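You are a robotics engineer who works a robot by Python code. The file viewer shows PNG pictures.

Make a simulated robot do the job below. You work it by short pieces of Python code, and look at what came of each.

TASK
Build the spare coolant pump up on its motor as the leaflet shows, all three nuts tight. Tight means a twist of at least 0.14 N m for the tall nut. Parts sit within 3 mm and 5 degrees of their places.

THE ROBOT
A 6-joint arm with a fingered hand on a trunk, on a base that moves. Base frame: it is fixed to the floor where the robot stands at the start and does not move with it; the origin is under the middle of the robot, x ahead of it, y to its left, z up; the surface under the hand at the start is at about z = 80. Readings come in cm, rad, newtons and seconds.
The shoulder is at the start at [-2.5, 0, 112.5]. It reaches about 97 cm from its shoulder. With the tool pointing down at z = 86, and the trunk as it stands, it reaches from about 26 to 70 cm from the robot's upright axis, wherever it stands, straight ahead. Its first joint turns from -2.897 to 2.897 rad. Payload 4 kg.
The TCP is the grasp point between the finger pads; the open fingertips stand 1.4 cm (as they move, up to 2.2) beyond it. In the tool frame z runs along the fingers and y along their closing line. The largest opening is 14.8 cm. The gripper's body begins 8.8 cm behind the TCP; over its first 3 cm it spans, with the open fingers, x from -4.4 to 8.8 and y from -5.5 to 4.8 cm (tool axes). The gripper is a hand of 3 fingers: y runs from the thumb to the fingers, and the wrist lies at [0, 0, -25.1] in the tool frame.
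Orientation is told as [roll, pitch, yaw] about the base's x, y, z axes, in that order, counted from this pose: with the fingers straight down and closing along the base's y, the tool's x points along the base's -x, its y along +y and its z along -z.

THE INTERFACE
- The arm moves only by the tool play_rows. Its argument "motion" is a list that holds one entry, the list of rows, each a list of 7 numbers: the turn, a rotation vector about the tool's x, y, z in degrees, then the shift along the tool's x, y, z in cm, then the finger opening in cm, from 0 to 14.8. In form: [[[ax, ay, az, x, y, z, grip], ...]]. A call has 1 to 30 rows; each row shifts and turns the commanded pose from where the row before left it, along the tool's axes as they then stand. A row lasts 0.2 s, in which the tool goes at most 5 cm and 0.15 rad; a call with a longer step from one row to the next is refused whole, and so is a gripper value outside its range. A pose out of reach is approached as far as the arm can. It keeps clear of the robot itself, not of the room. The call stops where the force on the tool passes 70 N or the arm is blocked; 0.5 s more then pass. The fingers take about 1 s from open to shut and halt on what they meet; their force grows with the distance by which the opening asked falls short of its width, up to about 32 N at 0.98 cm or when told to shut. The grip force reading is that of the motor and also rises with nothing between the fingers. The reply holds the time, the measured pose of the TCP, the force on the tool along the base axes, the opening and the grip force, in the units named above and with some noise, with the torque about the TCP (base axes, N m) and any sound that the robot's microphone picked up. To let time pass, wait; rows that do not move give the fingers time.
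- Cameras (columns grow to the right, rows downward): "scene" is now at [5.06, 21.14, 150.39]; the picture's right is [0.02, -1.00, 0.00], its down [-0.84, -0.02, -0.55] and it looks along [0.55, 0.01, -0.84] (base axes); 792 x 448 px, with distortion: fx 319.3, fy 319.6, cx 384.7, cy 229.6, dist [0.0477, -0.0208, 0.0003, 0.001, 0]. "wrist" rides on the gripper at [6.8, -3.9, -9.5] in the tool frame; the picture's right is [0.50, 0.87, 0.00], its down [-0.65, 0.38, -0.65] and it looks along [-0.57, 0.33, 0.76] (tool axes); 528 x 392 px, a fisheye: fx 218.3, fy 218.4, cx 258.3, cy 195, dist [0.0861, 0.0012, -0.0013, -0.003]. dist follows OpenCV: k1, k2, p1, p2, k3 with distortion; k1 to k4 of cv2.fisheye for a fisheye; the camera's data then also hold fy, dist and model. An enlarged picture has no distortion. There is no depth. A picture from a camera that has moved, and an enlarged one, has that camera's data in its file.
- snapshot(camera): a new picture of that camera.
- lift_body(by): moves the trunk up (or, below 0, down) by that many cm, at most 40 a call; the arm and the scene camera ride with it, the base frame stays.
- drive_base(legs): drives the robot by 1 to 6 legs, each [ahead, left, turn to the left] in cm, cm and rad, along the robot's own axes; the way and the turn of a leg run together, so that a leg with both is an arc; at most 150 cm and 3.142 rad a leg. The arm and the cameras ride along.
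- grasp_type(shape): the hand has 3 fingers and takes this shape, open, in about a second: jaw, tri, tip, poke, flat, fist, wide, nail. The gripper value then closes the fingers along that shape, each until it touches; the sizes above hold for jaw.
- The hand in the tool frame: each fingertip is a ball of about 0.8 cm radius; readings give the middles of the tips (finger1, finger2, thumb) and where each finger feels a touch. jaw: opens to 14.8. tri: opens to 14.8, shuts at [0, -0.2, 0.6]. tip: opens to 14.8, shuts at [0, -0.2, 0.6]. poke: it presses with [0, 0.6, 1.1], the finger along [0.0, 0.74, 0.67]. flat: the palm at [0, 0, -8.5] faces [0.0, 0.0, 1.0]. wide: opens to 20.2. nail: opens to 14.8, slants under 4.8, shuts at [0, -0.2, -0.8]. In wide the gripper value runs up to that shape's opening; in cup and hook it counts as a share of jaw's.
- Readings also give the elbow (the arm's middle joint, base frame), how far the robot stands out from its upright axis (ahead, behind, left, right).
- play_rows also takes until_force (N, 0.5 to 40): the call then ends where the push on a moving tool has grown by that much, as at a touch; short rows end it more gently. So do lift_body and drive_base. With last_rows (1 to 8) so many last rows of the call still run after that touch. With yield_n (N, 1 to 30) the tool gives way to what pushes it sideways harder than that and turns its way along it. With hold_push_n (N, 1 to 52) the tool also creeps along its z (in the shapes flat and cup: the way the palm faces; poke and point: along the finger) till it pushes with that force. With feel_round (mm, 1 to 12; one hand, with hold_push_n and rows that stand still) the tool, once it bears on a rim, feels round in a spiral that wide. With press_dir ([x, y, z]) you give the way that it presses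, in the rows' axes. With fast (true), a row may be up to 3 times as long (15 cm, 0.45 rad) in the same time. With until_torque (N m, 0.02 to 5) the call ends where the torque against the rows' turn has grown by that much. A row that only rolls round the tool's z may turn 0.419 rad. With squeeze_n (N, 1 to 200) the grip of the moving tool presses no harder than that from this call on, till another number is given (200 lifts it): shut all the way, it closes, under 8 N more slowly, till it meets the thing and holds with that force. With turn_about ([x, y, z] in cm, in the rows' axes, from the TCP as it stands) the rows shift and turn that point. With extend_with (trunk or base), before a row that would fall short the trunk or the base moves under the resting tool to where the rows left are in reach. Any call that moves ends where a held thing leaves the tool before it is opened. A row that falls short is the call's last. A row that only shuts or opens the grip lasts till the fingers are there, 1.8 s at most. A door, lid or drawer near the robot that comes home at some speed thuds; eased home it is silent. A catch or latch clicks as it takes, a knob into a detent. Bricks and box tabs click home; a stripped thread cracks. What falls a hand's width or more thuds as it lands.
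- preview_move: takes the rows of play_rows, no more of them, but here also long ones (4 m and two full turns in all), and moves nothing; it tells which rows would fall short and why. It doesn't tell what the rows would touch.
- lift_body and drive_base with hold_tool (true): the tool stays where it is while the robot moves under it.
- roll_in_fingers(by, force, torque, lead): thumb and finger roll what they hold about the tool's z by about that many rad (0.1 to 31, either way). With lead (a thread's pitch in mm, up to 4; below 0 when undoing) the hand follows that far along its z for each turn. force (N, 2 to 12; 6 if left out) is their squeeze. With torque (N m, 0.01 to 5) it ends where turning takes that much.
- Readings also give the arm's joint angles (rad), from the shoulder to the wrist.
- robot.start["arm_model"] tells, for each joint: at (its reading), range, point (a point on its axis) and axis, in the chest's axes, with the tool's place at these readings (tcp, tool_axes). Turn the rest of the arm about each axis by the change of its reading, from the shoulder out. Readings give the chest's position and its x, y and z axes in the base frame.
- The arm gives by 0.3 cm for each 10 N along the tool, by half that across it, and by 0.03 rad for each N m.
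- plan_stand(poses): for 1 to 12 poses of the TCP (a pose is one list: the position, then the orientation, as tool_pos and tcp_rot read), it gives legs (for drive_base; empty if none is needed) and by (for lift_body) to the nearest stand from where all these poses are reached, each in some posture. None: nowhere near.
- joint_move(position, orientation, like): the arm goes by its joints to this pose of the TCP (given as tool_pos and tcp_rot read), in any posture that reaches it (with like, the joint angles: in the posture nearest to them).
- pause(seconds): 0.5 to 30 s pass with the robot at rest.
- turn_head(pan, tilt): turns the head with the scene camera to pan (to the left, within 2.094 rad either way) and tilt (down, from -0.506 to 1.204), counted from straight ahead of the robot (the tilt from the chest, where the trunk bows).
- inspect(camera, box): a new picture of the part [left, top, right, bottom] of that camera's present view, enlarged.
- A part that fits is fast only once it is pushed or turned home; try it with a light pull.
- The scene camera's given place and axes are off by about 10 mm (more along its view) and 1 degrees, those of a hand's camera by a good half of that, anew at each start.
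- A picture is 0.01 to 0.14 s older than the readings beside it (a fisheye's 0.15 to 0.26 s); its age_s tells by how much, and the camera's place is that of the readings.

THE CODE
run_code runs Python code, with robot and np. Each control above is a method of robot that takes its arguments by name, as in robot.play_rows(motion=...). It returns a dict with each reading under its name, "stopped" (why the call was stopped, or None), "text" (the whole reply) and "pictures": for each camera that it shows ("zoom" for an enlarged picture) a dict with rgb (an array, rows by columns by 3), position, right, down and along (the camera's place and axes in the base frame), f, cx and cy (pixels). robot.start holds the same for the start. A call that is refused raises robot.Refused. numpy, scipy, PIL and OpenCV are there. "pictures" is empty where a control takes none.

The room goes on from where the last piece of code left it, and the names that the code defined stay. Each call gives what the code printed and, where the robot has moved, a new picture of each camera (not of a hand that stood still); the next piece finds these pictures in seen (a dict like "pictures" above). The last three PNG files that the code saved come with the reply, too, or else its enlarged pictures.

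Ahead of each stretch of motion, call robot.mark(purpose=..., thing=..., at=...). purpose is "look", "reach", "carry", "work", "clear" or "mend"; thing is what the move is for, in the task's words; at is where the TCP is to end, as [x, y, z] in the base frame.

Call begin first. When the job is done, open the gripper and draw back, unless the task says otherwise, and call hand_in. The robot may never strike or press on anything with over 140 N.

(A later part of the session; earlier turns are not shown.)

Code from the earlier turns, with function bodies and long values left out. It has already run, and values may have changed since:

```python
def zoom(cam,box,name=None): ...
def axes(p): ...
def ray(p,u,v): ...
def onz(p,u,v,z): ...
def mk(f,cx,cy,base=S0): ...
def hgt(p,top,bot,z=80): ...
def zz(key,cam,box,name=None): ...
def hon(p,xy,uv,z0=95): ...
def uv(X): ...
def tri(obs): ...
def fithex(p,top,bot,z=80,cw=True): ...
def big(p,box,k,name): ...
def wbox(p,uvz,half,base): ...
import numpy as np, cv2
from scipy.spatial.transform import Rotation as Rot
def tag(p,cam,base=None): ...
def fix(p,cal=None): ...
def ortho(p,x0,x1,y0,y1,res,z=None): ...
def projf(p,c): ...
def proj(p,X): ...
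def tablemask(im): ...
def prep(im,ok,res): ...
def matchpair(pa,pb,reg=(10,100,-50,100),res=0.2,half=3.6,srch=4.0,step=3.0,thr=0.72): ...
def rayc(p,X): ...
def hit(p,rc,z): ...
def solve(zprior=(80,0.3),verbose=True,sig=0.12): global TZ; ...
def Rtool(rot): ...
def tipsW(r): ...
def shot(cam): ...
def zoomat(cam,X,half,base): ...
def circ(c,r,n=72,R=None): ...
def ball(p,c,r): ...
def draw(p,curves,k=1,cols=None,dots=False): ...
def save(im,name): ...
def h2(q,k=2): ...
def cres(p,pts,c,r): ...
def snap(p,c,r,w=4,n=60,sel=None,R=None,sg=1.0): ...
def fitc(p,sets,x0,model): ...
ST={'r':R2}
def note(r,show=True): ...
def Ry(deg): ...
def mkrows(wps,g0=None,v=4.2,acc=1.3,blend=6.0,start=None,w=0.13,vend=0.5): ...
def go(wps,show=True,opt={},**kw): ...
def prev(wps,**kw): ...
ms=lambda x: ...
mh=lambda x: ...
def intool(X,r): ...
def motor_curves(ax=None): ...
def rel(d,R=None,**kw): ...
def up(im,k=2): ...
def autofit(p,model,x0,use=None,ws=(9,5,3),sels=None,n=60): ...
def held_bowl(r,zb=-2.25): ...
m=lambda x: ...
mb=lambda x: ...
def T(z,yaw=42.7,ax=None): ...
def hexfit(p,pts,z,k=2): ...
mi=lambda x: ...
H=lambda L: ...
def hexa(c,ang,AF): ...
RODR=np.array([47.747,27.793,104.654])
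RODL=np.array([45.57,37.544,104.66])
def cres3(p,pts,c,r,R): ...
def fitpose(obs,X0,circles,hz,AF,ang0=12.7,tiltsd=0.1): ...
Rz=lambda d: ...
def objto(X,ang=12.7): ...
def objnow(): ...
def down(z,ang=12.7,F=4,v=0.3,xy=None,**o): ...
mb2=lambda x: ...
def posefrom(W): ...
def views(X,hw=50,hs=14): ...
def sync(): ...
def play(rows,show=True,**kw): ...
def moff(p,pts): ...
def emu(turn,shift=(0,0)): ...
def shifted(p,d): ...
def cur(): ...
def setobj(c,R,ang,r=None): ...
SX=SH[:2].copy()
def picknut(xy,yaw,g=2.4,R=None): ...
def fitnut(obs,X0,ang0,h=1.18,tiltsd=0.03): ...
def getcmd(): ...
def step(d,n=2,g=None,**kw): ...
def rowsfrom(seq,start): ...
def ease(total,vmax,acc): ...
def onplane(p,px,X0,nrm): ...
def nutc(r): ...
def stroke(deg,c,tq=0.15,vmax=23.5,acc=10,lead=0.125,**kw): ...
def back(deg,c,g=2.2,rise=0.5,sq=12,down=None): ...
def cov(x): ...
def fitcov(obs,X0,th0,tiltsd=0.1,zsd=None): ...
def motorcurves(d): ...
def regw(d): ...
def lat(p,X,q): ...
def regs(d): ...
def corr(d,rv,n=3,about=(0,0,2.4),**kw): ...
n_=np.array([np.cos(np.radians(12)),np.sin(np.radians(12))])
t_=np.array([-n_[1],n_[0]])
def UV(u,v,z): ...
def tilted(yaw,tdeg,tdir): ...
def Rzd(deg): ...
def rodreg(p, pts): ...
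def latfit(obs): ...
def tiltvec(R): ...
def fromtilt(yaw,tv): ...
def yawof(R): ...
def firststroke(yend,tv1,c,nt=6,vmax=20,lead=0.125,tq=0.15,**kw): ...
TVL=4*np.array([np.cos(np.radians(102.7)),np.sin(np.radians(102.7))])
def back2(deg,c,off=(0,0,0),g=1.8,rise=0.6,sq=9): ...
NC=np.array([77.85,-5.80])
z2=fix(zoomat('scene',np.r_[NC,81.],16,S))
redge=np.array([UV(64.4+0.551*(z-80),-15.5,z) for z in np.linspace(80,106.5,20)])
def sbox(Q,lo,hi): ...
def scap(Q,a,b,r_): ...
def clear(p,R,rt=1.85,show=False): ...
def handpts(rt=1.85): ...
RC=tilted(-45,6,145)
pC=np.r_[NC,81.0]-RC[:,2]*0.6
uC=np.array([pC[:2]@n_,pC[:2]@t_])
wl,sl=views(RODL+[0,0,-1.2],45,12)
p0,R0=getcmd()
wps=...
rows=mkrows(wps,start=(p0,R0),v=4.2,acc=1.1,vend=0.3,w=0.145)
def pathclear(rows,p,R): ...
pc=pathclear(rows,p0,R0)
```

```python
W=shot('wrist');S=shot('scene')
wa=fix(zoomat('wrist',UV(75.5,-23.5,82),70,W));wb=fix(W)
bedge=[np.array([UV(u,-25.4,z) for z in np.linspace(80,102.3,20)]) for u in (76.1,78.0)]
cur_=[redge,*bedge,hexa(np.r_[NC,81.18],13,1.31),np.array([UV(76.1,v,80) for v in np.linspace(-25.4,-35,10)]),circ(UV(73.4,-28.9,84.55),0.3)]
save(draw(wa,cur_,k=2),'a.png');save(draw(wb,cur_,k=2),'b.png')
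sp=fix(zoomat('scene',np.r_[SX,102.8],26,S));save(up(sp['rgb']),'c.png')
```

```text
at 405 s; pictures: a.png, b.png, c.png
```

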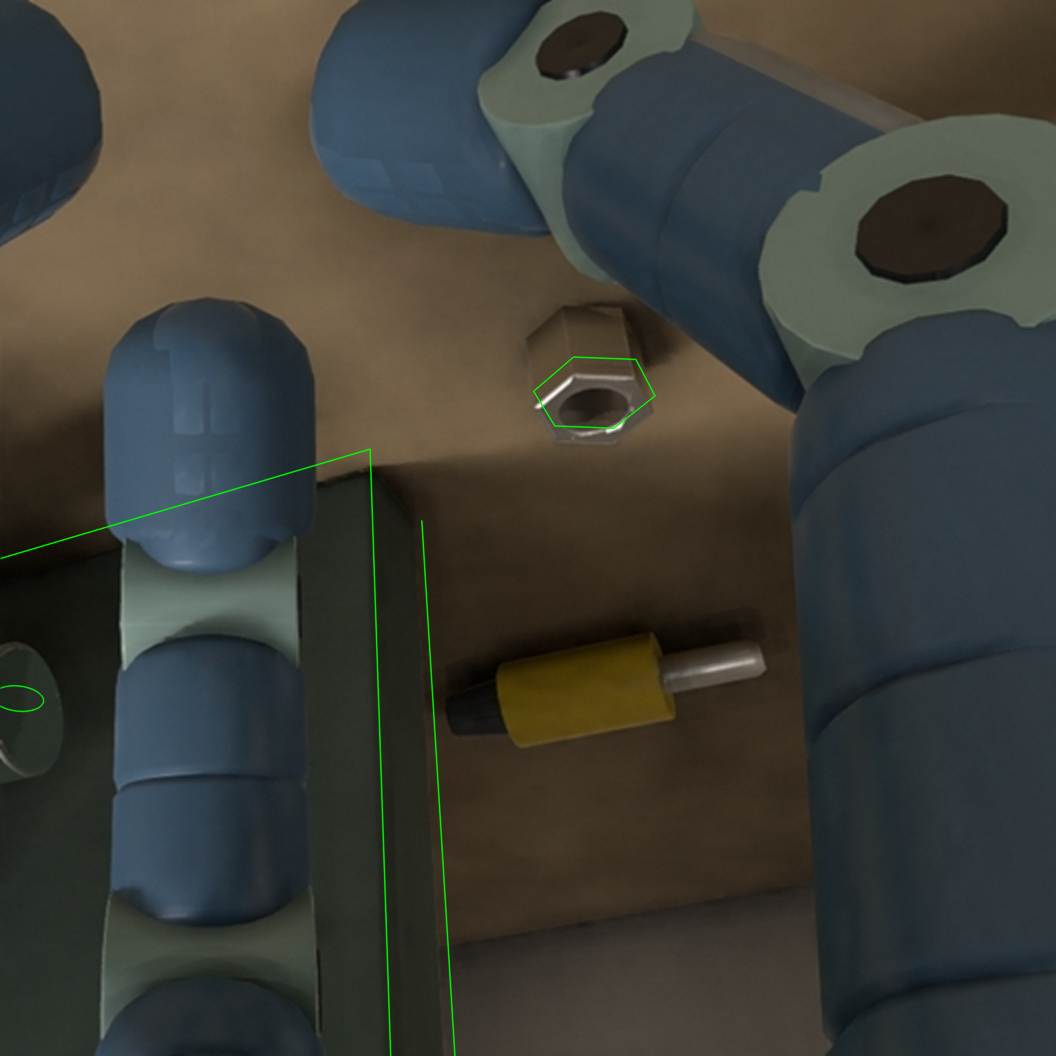

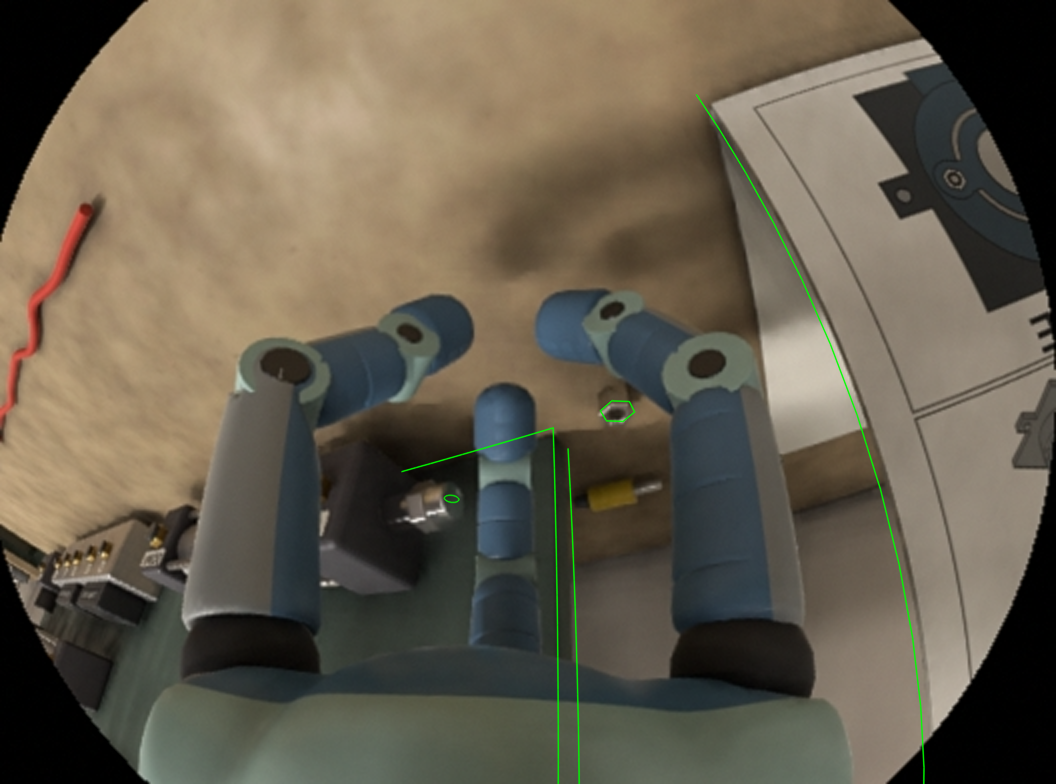

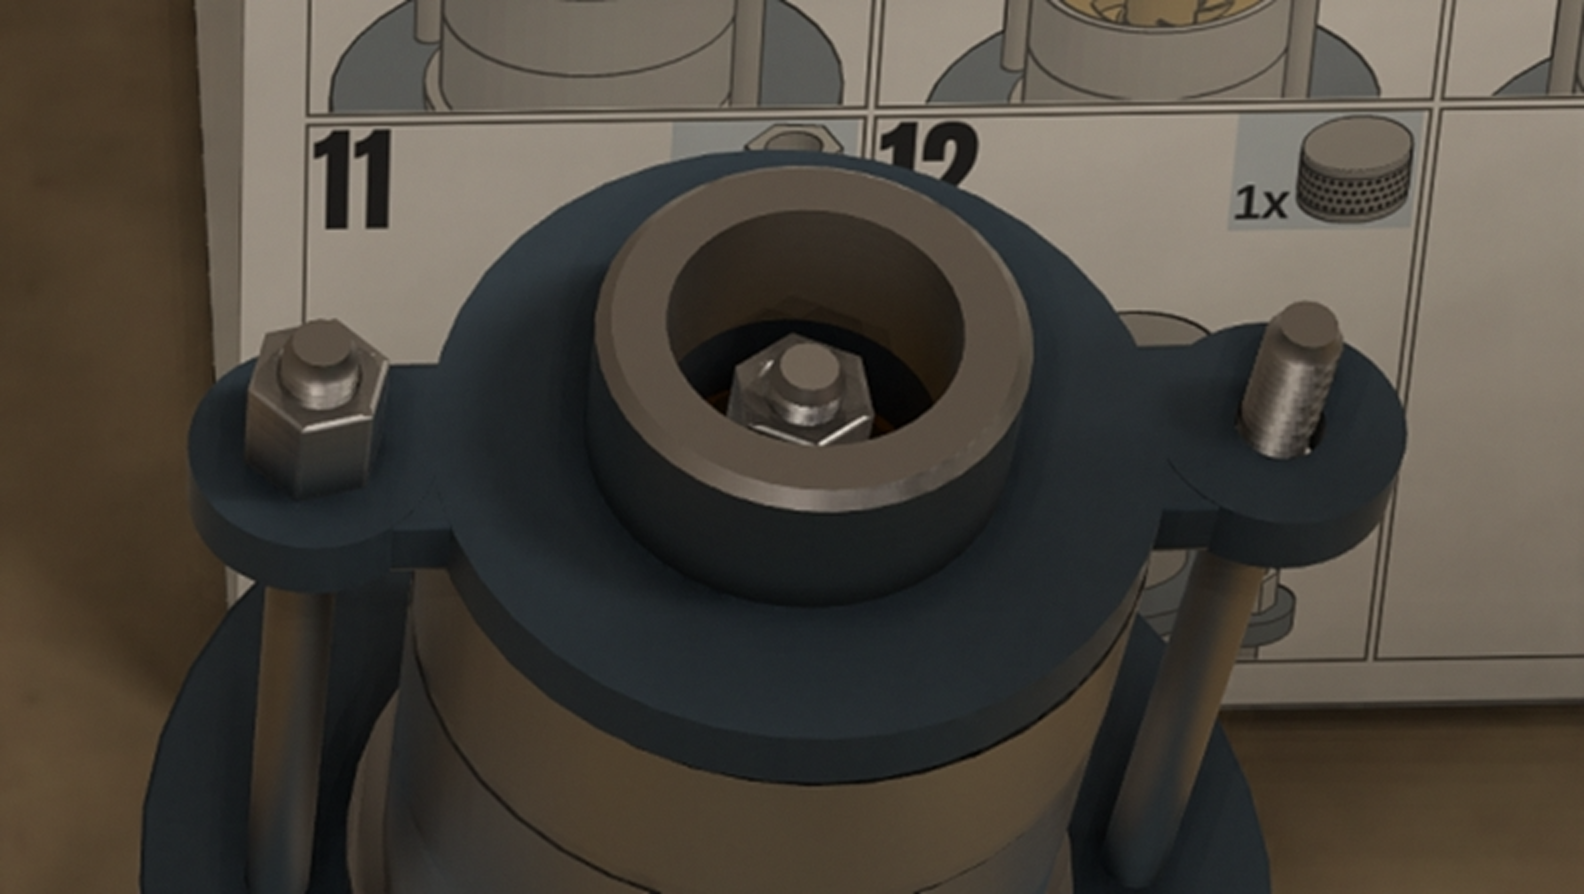

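```python
def touv(X): return np.round([X[:2]@n_,X[:2]@t_,X[2]],2)
for dz in (0,0.15,0.3):
    print(dz,'nut',touv(onz(wa,*h2((594,408)),81.18+dz)),'board corner',touv(onz(wa,*h2((370,470)),80+dz)),'back corner',touv(onz(wa,*h2((414,528)),80+dz)),'leaflet corner',touv(onz(wb,*h2((711,103)),80.3+dz)),'foot',touv(onz(wb,*h2((866,427)),80.3+dz)))
ob=[(wa,{'top':[(573,376),(636,378),(654,412),(617,443),(556,441),(535,408)],'c':(594,408),'edge':[(563,307),(623,308),(528,342)]}),
    (z2,{'top':[(783,377),(862,403),(888,461),(836,492),(757,465),(731,407)],'c':(810,434),'edge':[(702,540),(778,570),(826,543)]})]
c,R,a,ims=fitnut(ob,np.r_[NC,80],13,tiltsd=0.002);print(touv(c))
c1,R,a,ims1=fitnut(ob[:1],np.r_[NC,80],13,tiltsd=0.002);print(touv(c1));getcmd()
print('edge on u=76.3',[touv(onplane(wa,h2(q),UV(76.3,0,0),np.r_[n_,0])) for q in [(372,520),(381,800),(388,1040)]])
nl=np.r_[n_*0.8758,-0.4826]
print('leaflet edge',[touv(onplane(wb,h2(q),UV(64.4,0,80),nl)) for q in [(760,180),(840,330),(905,520),(932,720)]])
```

```text
0 nut [ 75.22 -21.95  81.18] board corner [ 76.55 -25.6   80.  ] back corner [ 78.15 -25.58  80.  ] leaflet corner [ 64.71 -15.23  80.3 ] foot [83.85 -9.43 80.3 ]
0.15 nut [ 75.04 -21.91  81.33] board corner [ 76.38 -25.52  80.15] back corner [ 77.95 -25.51  80.15] leaflet corner [ 64.67 -15.27  80.45] foot [83.59 -9.54 80.45]
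0.3 nut [ 74.86 -21.87  81.48] board corner [ 76.2  -25.45  80.3 ] back corner [ 77.76 -25.43  80.3 ] leaflet corner [ 64.62 -15.31  80.6 ] foot [83.32 -9.64 80.6 ]
nut base [77.841 -5.806 80.117] top [77.841 -5.805 81.297] tilt [-0.026  0.004] ang 13.5 res 1.82
[ 74.93 -21.86  80.12]
nut base [78.276 -5.82  79.919] top [78.277 -5.82  81.099] tilt [0.012 0.007] ang 13.6 res 0.39
[ 75.36 -21.97  79.92]
cmd [71.406 -8.852 84.228] [ 0.017 -0.103 -0.786] meas-cmd [ 0.127 -0.067 -0.07 ] rms 0.027
edge on u=76.3 [array([ 76.3 , -25.49,  81.1 ]), array([ 76.3 , -25.49,  85.22]), array([ 76.3 , -25.5 ,  87.96])]
leaflet edge [array([ 66.11, -15.26,  83.1 ]), array([ 68.14, -15.17,  86.79]), array([ 70.15, -15.15,  90.44]), array([ 72.3 , -15.26,  94.34])]
at 405 s; pictures: scene, wrist
```

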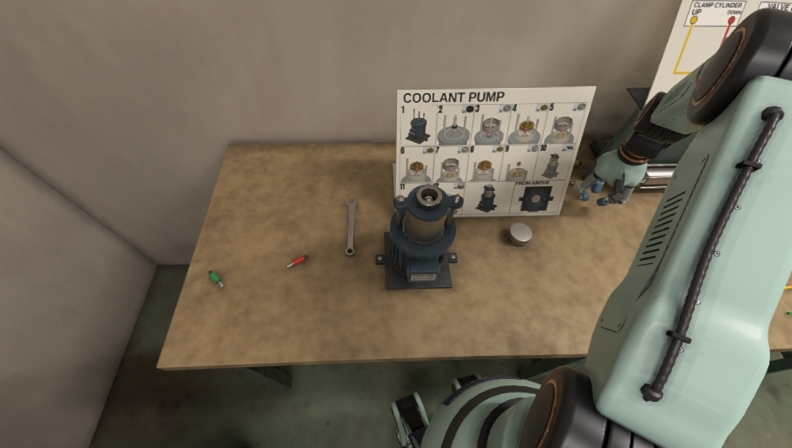

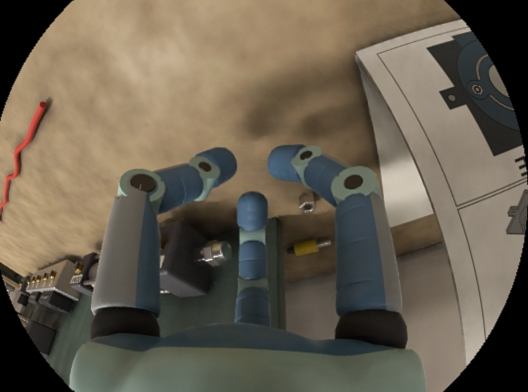

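```python
p0,R0=getcmd()
wps=[(UV(70.7,-22.0,83.9),RC,2.3),(UV(72.9,-21.55,83.6),RC,2.3),(UV(74.7,-21.6,83.3),RC,2.3)]
rows=mkrows(wps,start=(p0,R0),v=0.5,acc=0.3,vend=0.4,blend=1.0);pc=pathclear(rows,p0,R0);print(len(rows),pc)
r=play(rows,until_force=3)
w,s=views(np.r_[NC,81.5],60,30)
save(up(w['rgb']),'a.png');save(up(s['rgb']),'b.png')
```

```text
cmd [71.406 -8.852 84.228] [ 0.017 -0.103 -0.786] meas-cmd [ 0.127 -0.067 -0.07 ] rms 0.027
16 [1.85, 1.56, 1.32, 1.08, 0.87, 0.72, 0.72, 0.61, 0.51, 0.54, 0.61, 0.6, 0.63, 0.65, 0.64, 0.65]
t: 408.6 | tool_pos: [77.61, -5.69, 83.28] | tcp_rot: [0.019, -0.105, -0.79] | ft_force: [0.9, -1.0, 1.4] | torque: [0.0, 0.01, 0.01] | opening: 2.34 | finger_force: 0.0 | fingertips: [[1.71, 0.97, 0.65], [-1.76, 0.91, 0.53], [0.04, -1.91, 0.59]] | joint angles: [0.764, 0.991, 0.0, 1.15, 0.079, 0.805, -1.103] | joints allow a turn about the tool's z of: [4.014, -1.92]
   pic pose [77.639 -5.706 83.199] [ 0.02  -0.103 -0.788]
settled [77.639 -5.706 83.199] [ 0.02  -0.103 -0.788] zoom pose diff [0. 0. 0.]
at 409 s; pictures: scene, wrist, a.png, b.png
```

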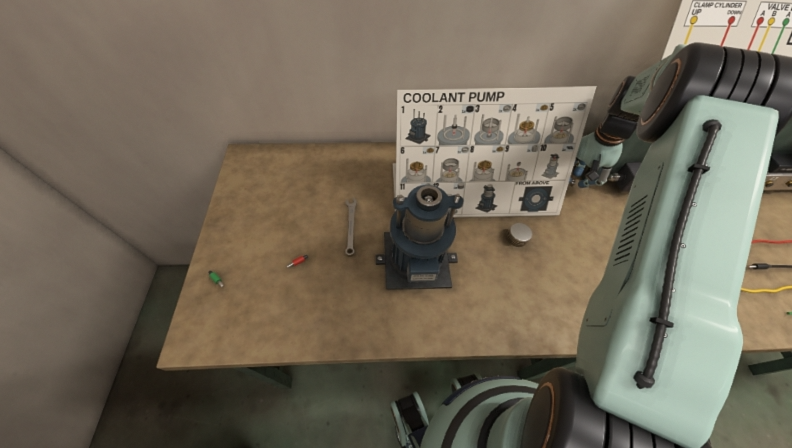

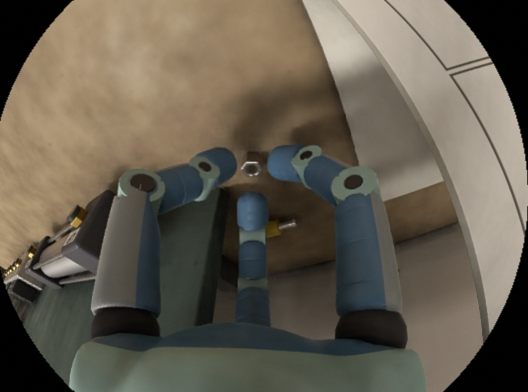

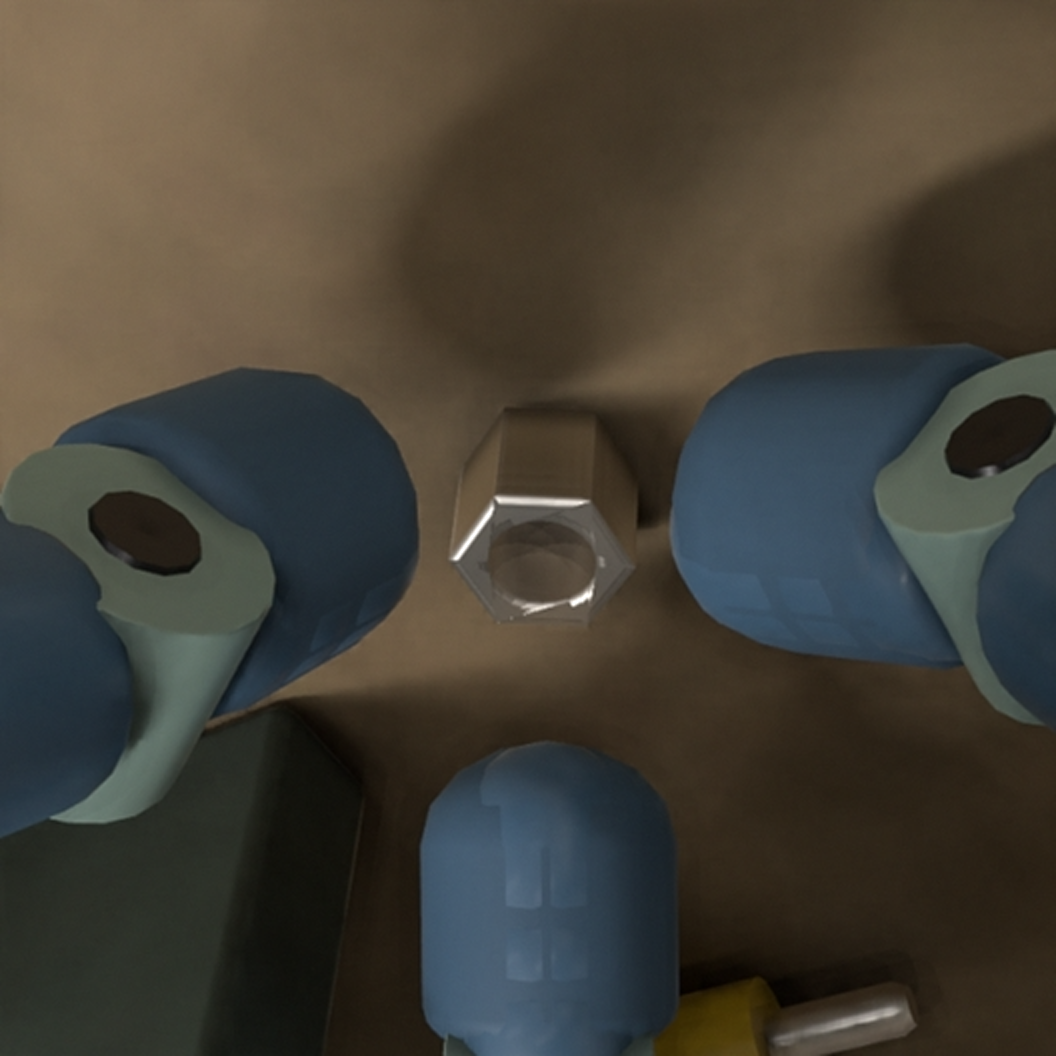

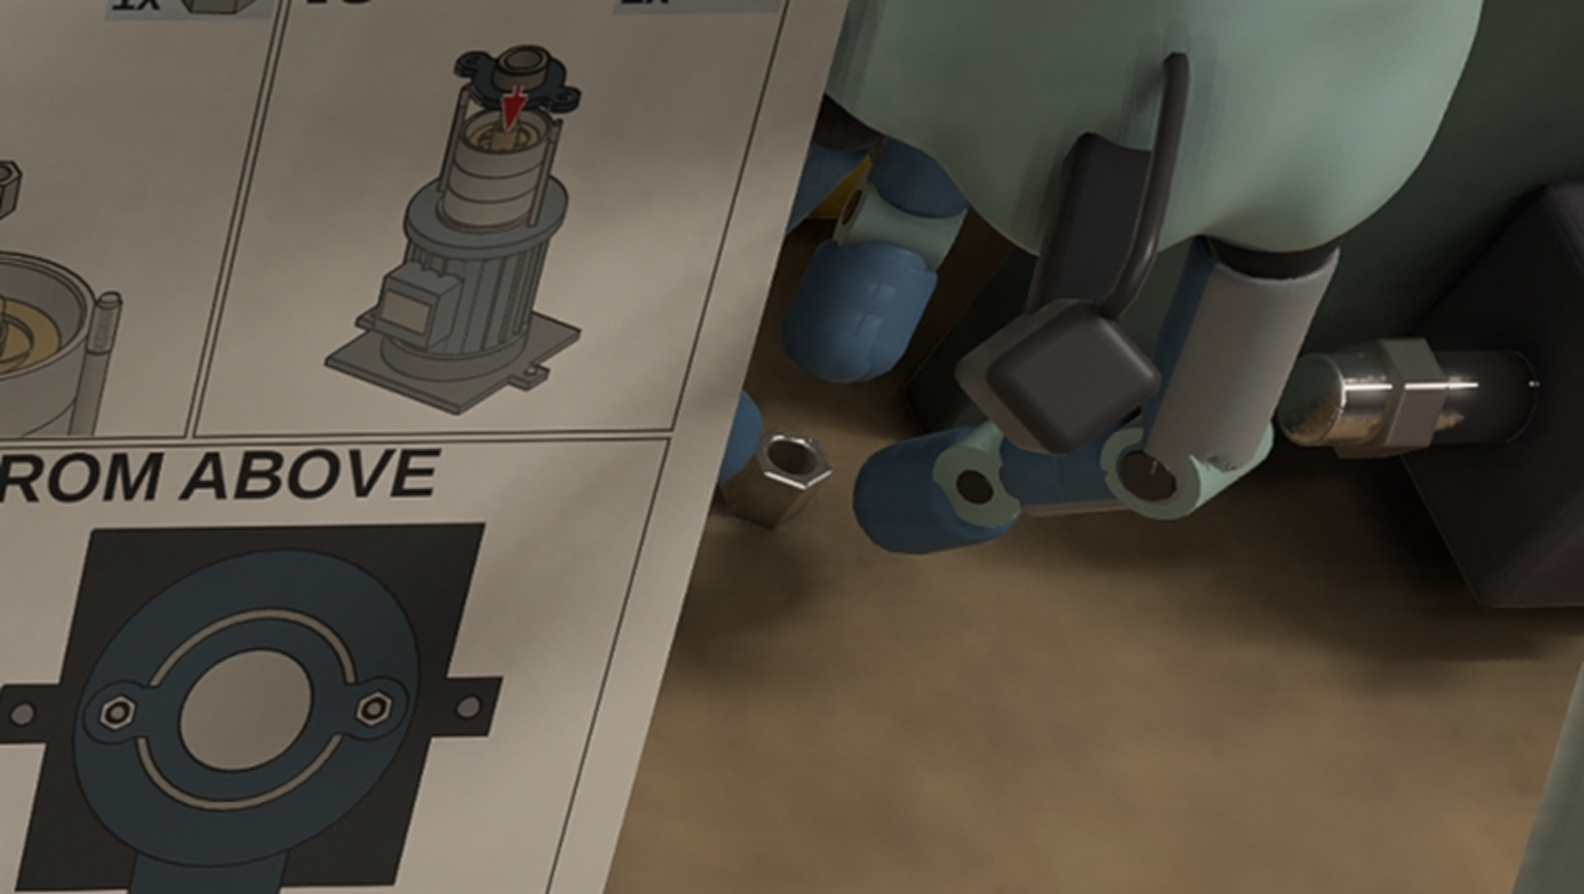

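```python
pt=np.array(ST['r']['tool_pos']);Rt=Rtool(ST['r']['tcp_rot']);gc=pt+Rt[:,2]*0.6
for z in (81.1,81.18,81.3): X=onz(w,*h2((543,563)),z);print(z,X,X-gc)
ob=[(w,{'top':[(496,497),(590,501),(635,567),(588,626),(497,623),(451,560)],'c':(543,563),'edge':[(507,409),(595,412),(636,482)]})]
c1,R,a,ims1=fitnut(ob,np.r_[NC,80],13,tiltsd=0.002);print(c1-gc)
print('board corner',touv(onz(w,*h2((283,702)),80.0)),touv(onz(w,*h2((543,563)),81.18)))
getcmd()
```

```text
81.1 [78.326 -5.904 81.1  ] [ 0.635 -0.162 -1.502]
81.18 [78.263 -5.881 81.18 ] [ 0.572 -0.139 -1.422]
81.3 [78.169 -5.846 81.3  ] [ 0.478 -0.105 -1.302]
nut base [78.265 -5.881 80.004] top [78.265 -5.881 81.184] tilt [ 0.006 -0.004] ang 12.9 res 0.25
[ 0.574 -0.139 -2.598]
board corner [ 76.57 -25.66  80.  ] [ 75.33 -22.02  81.18]
cmd [77.55  -5.588 83.3  ] [ 0.018 -0.103 -0.787] meas-cmd [ 0.089 -0.118 -0.101] rms 0.024
at 409 s; pictures: scene, wrist
```

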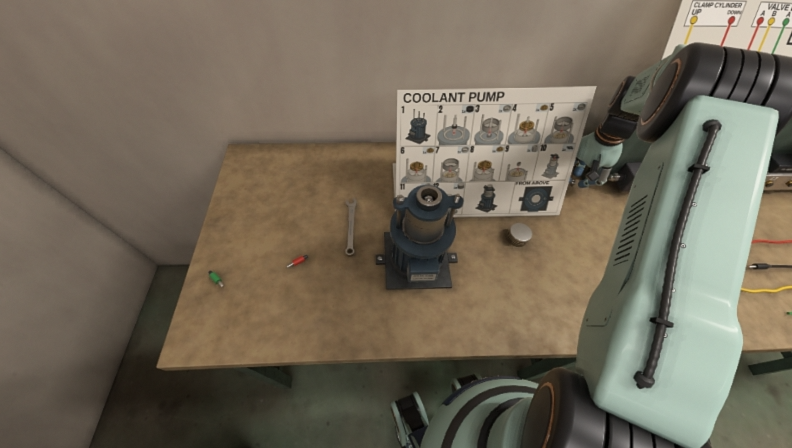

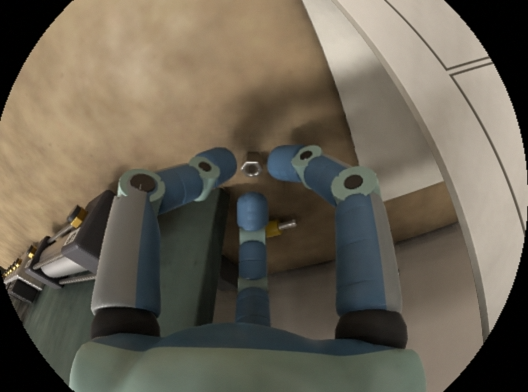

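```python
R0=cur()[1]
D=[([0.22,-0.04,-0.3],2.3),([0.18,-0.03,-0.4],2.2),([0.02,0,-0.35],2.0)]+[([0,0,-0.1],2.0)]*9
r=play([[0,0,0,*map(float,R0.T@np.array(d)),g] for d,g in D],until_force=1.8)
w,s=views(np.r_[NC,81.0],50,20)
save(up(w['rgb']),'a.png');save(up(s['rgb']),'b.png')
```

```text
t: 411.6 | tool_pos: [77.99, -5.64, 81.53] | tcp_rot: [0.019, -0.105, -0.79] | ft_force: [-0.1, -0.6, -0.1] | torque: [0.01, 0.02, 0.0] | opening: 1.95 | finger_force: 0.1 | fingertips: [[1.5, 0.85, 0.62], [-1.62, 0.82, 0.57], [-0.06, -1.82, 0.58]] | touch: [[1.61, 0.36, 1.5], -, -] | joint angles: [0.763, 1.03, 0.0, 1.117, 0.079, 0.798, -1.101] | joints allow a turn about the tool's z of: [4.014, -1.92] | stopped in row 12: the force on the tool changed by as much as was asked; the commanded pose now lies on the row's line, as far along as the tool got
   pic pose [78.064 -5.695 81.557] [ 0.019 -0.103 -0.789]
settled [78.064 -5.695 81.557] [ 0.019 -0.103 -0.789] zoom pose diff [0. 0. 0.]
at 412 s; pictures: scene, wrist, a.png, b.png
```

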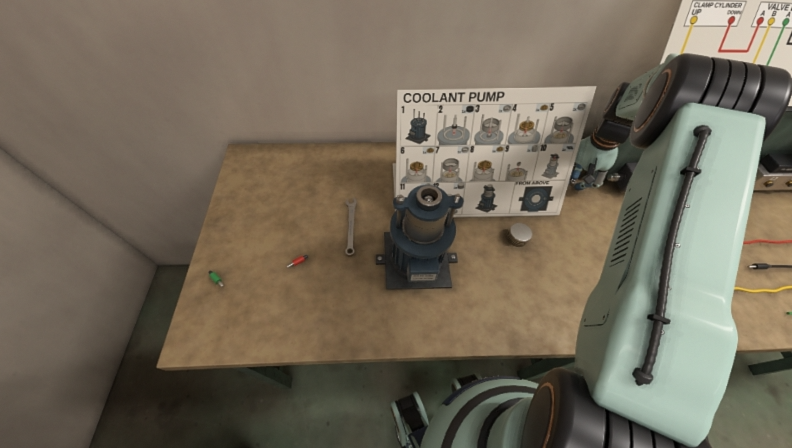

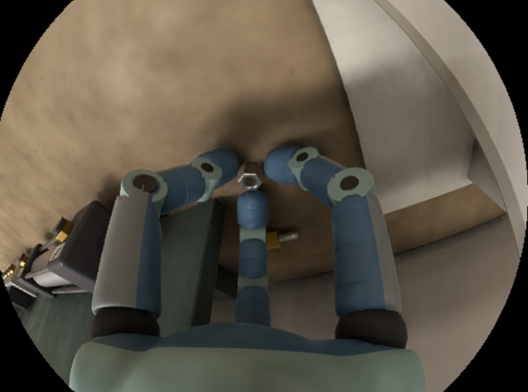

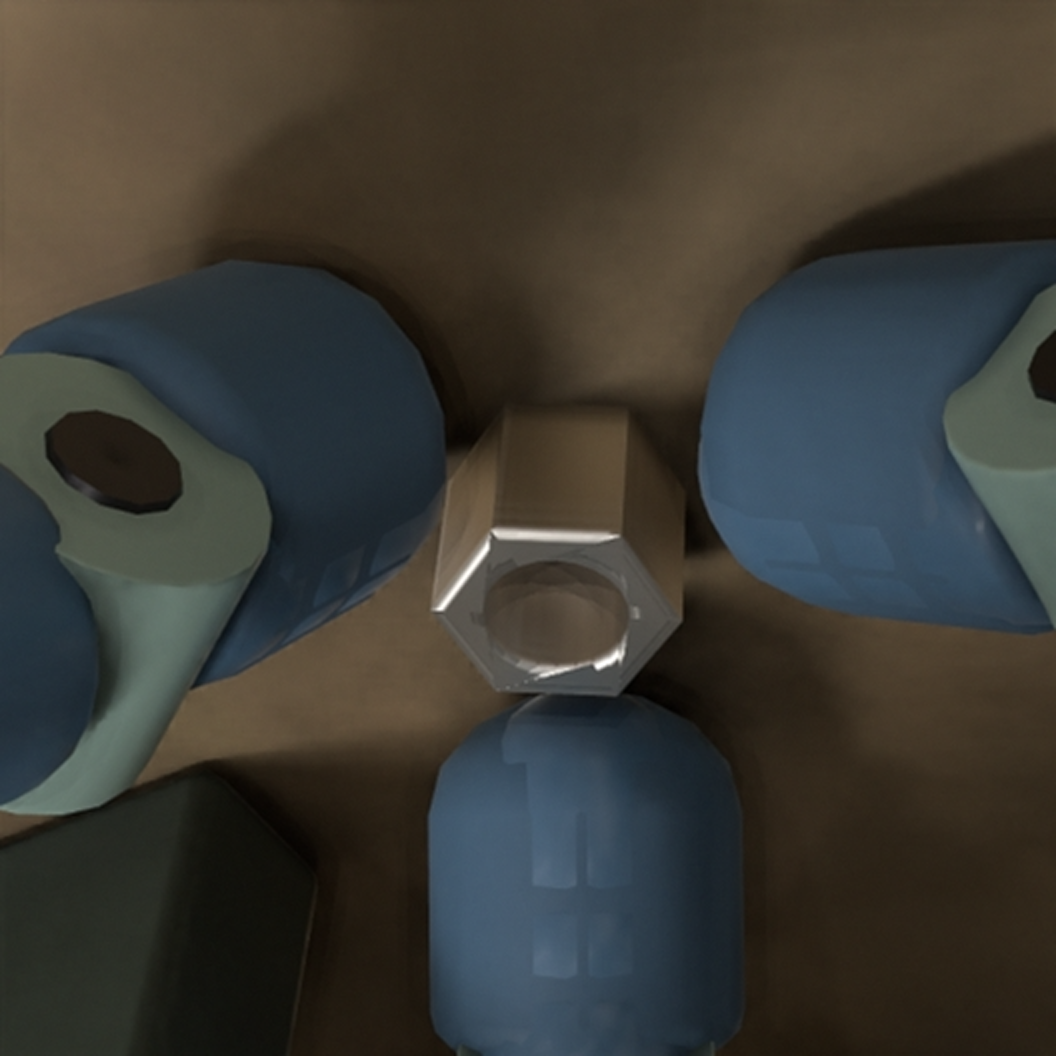

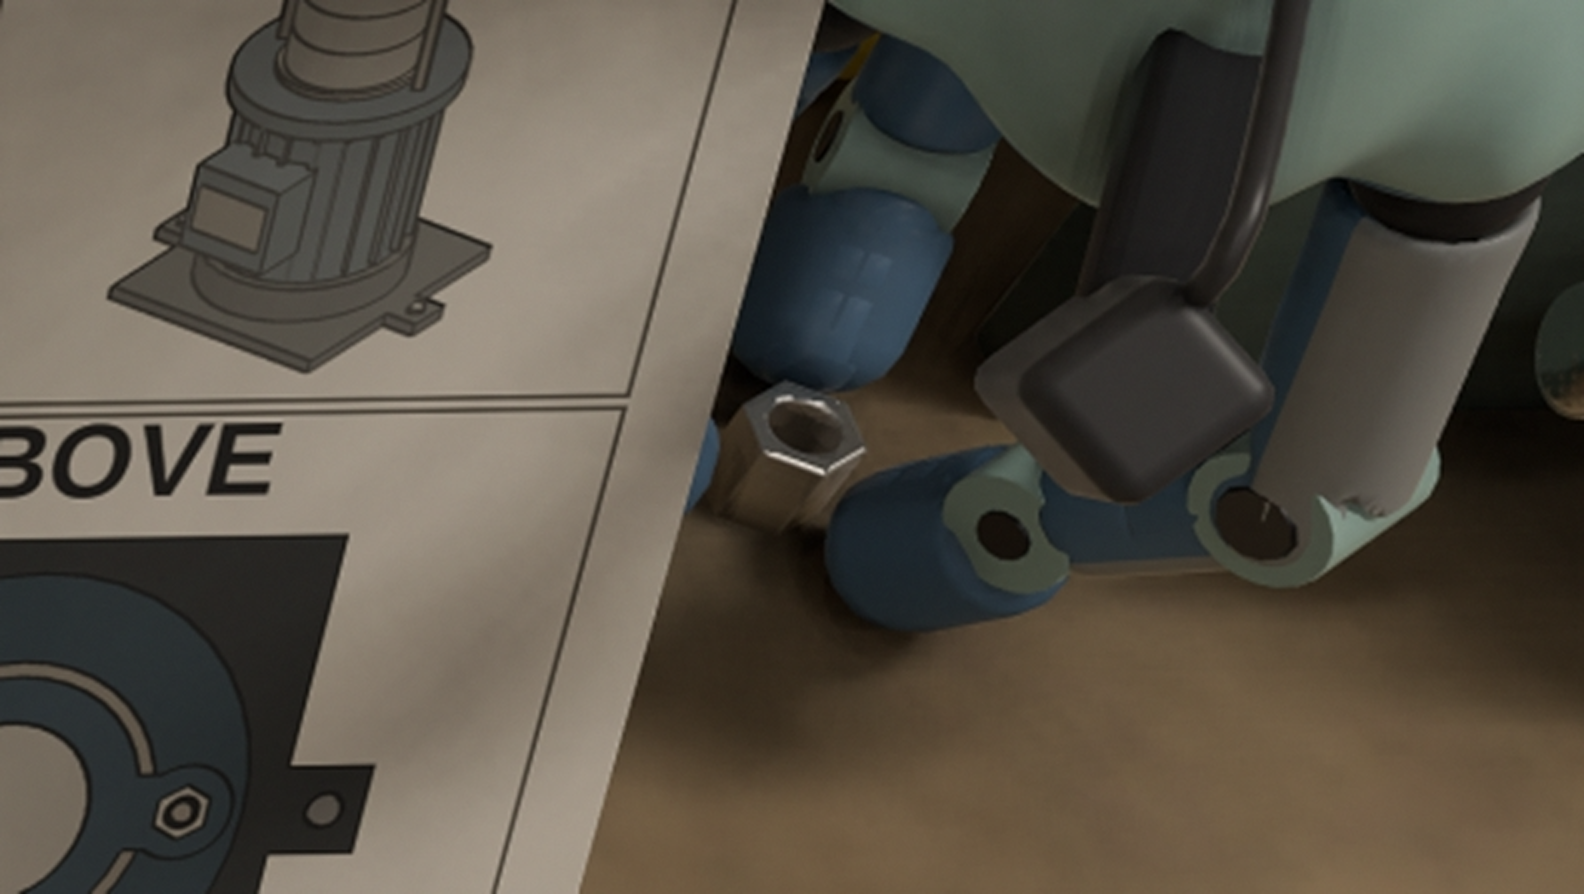

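```python
r=play([[0,0,0,-0.08,-0.04,-0.06,2.0],[0,0,0,0,0,0,2.0],[0,0,0,0,0,0,0.0],[0,0,0,0,0,0,0.0]],squeeze_n=6)
print(nutc(r))
w,s=views(np.r_[NC,81.0],50,16)
save(up(w['rgb']),'a.png');save(up(s['rgb']),'b.png')
```

```text
t: 412.9 | tool_pos: [77.99, -5.81, 81.68] | tcp_rot: [0.019, -0.105, -0.79] | ft_force: [-0.1, 0.3, -1.0] | mean force: [-0.09, 0.54, 1.4] | torque: [0.01, 0.03, 0.01] | opening: 1.06 | finger_force: 5.7 | fingertips: [[1.19, 0.63, 0.5], [-1.08, 0.6, 0.66], [-0.05, -1.2, 0.47]] | touch: [[0.58, 0.38, 0.53], [-0.55, 0.35, 0.47], [-0.01, -0.64, 0.52]] | joint angles: [0.763, 1.031, 0.0, 1.117, 0.079, 0.799, -1.101] | joints allow a turn about the tool's z of: [4.014, -1.92]
   pic pose [77.998 -5.804 81.651] [ 0.018 -0.103 -0.788]
(array([0.064, 0.06 ]), array([1.346, 1.235, 1.2  ]))
settled [77.998 -5.804 81.651] [ 0.018 -0.103 -0.788] zoom pose diff [0. 0. 0.]
at 413 s; pictures: scene, wrist, a.png, b.png
```

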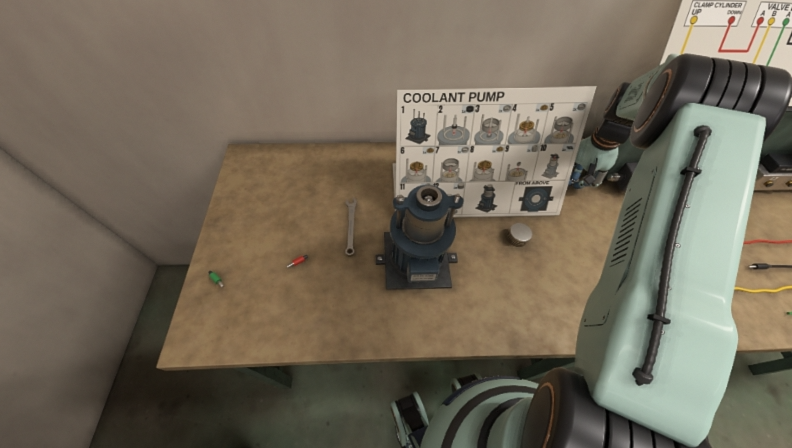

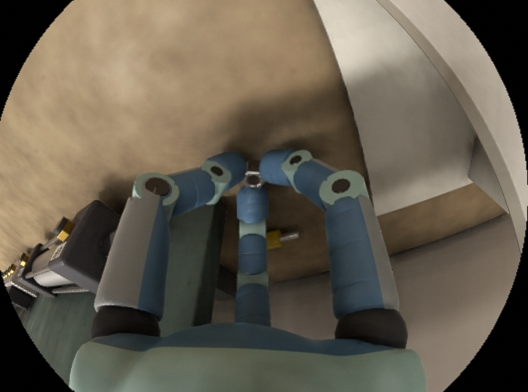

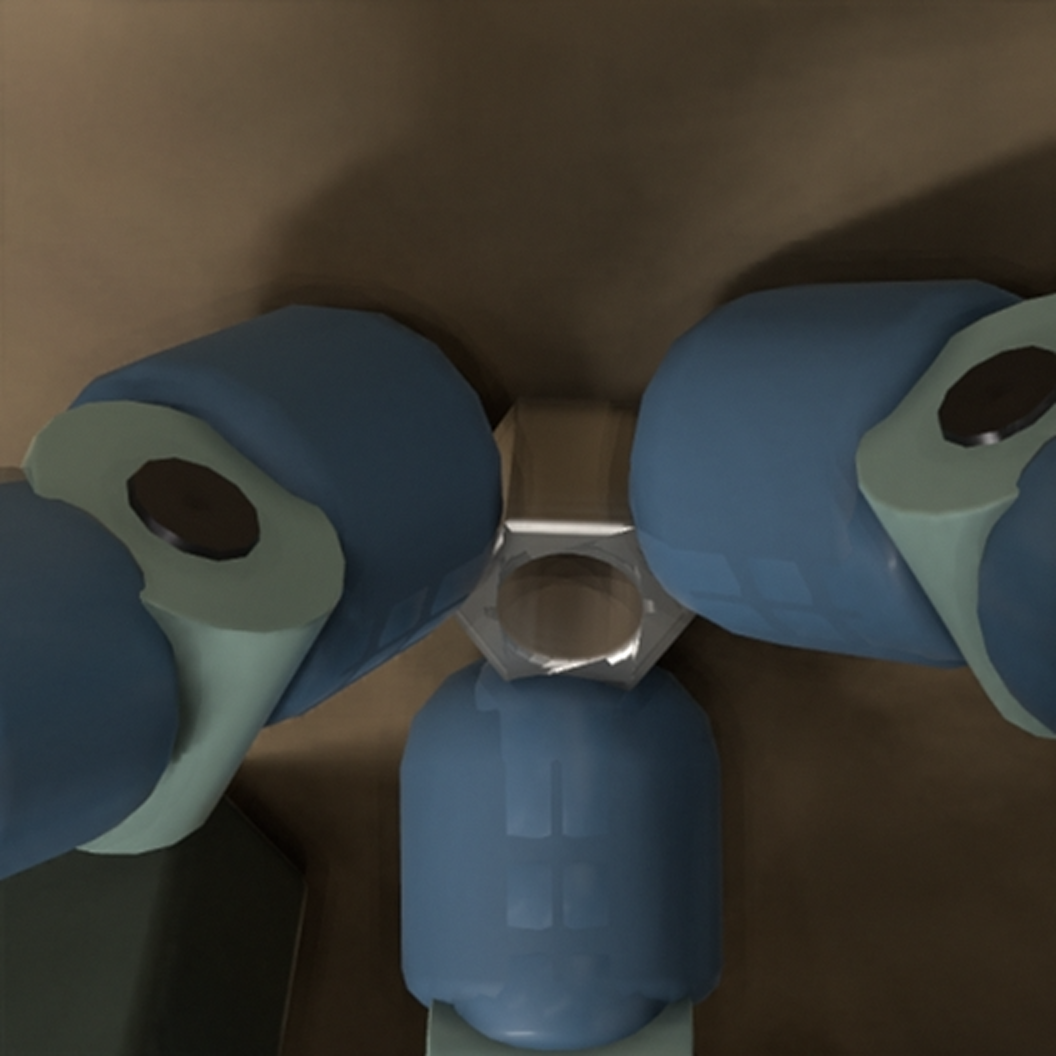

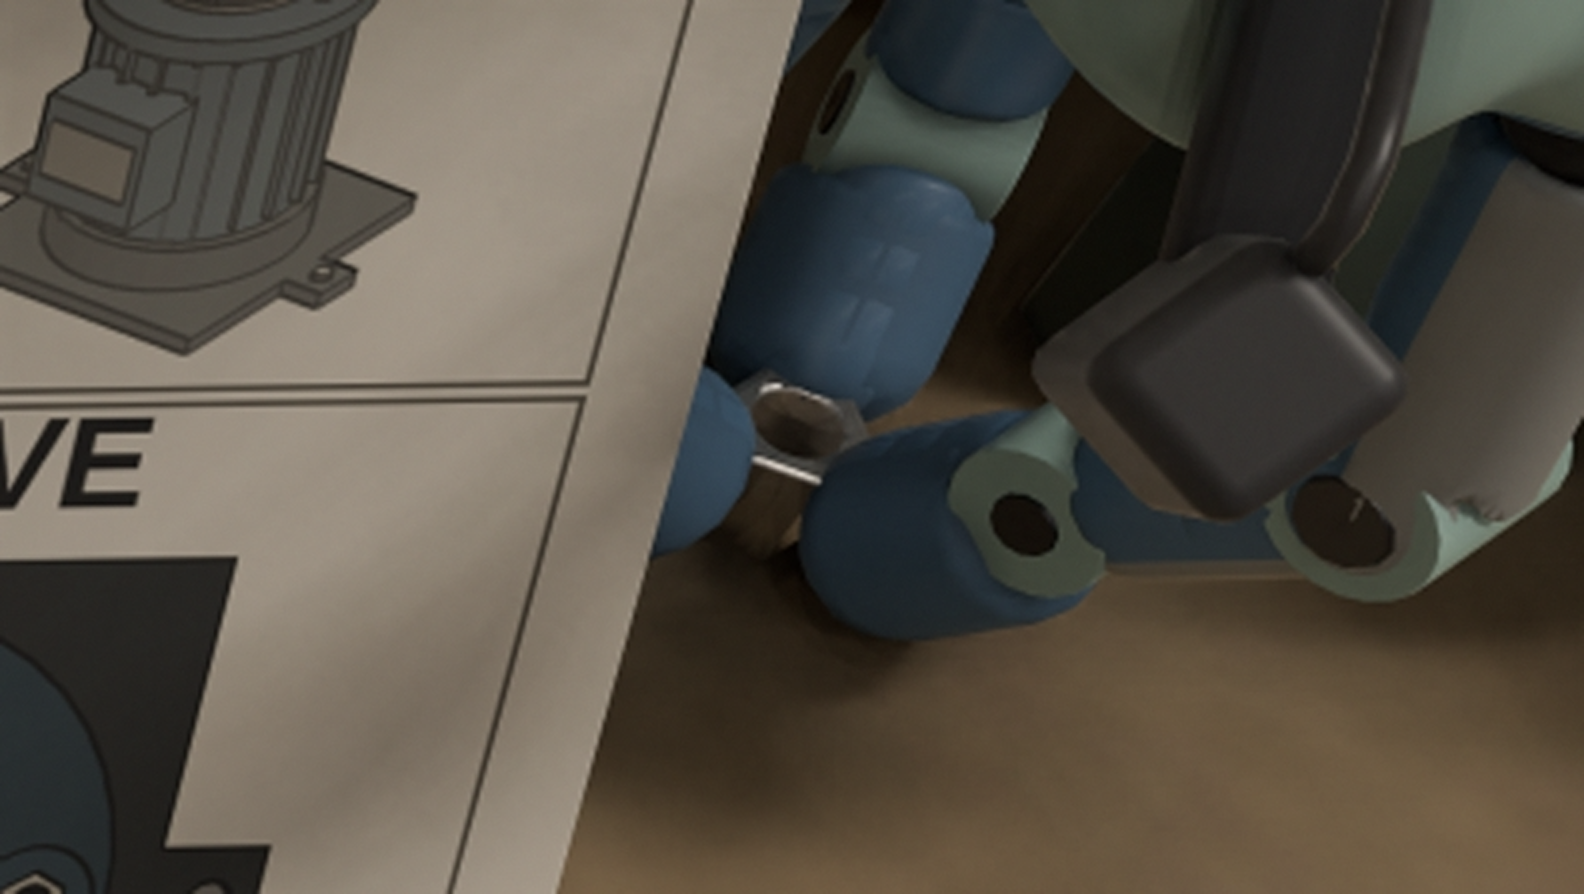

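```python
p0,R0=getcmd();print(touv(p0))
robot.mark(purpose='carry',thing='third tall nut',at=[float(RODR[0]),float(RODR[1]),105.0])
wps=[(UV(74.6,-21.6,82.3),None,0),(UV(72.9,-21.55,82.6),None,0),(UV(70.7,-22.0,82.8),None,0),(UV(68.2,-23.3,83.0),None,0)]
rows=mkrows(wps,start=(p0,R0),v=0.5,acc=0.3,vend=0.8,blend=1.0);pc=pathclear(rows,p0,R0);print(len(rows),pc)
r=play(rows,until_force=4);print(nutc(r))
w,s=views(np.array(r['tool_pos'])-[0,0,0.6],50,20)
save(up(w['rgb']),'a.png');save(up(s['rgb']),'b.png')
```

```text
cmd [78.    -5.746 81.748] [ 0.019 -0.103 -0.787] meas-cmd [-0.002 -0.058 -0.098] rms 0.026
[ 75.1  -21.84  81.75]
17 [0.41, 0.59, 0.64, 0.65, 0.64, 0.62, 0.56, 0.5, 0.56, 0.73, 0.9, 0.91, 1.0, 1.19, 1.37, 1.59, 1.69]
t: 416.8 | tool_pos: [71.59, -8.57, 82.92] | tcp_rot: [0.019, -0.105, -0.79] | ft_force: [-0.9, 0.2, -0.3] | torque: [-0.02, 0.0, 0.02] | opening: 1.06 | finger_force: 6.1 | fingertips: [[1.09, 0.74, 0.59], [-1.08, 0.6, 0.66], [-0.05, -1.2, 0.47]] | touch: [[0.59, 0.39, 0.58], [-0.61, 0.27, 0.44], [-0.04, -0.65, 0.47]] | joint angles: [0.84, 0.885, 0.0, 1.41, 0.117, 0.656, -1.215] | joints allow a turn about the tool's z of: [4.189, -1.745]
   pic pose [71.663 -8.768 82.926] [ 0.02  -0.105 -0.788]
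(array([0.045, 0.05 ]), array([1.314, 1.235, 1.2  ]))
settled [71.663 -8.768 82.926] [ 0.02  -0.105 -0.788] zoom pose diff [0. 0. 0.]
at 417 s; pictures: scene, wrist, a.png, b.png
```

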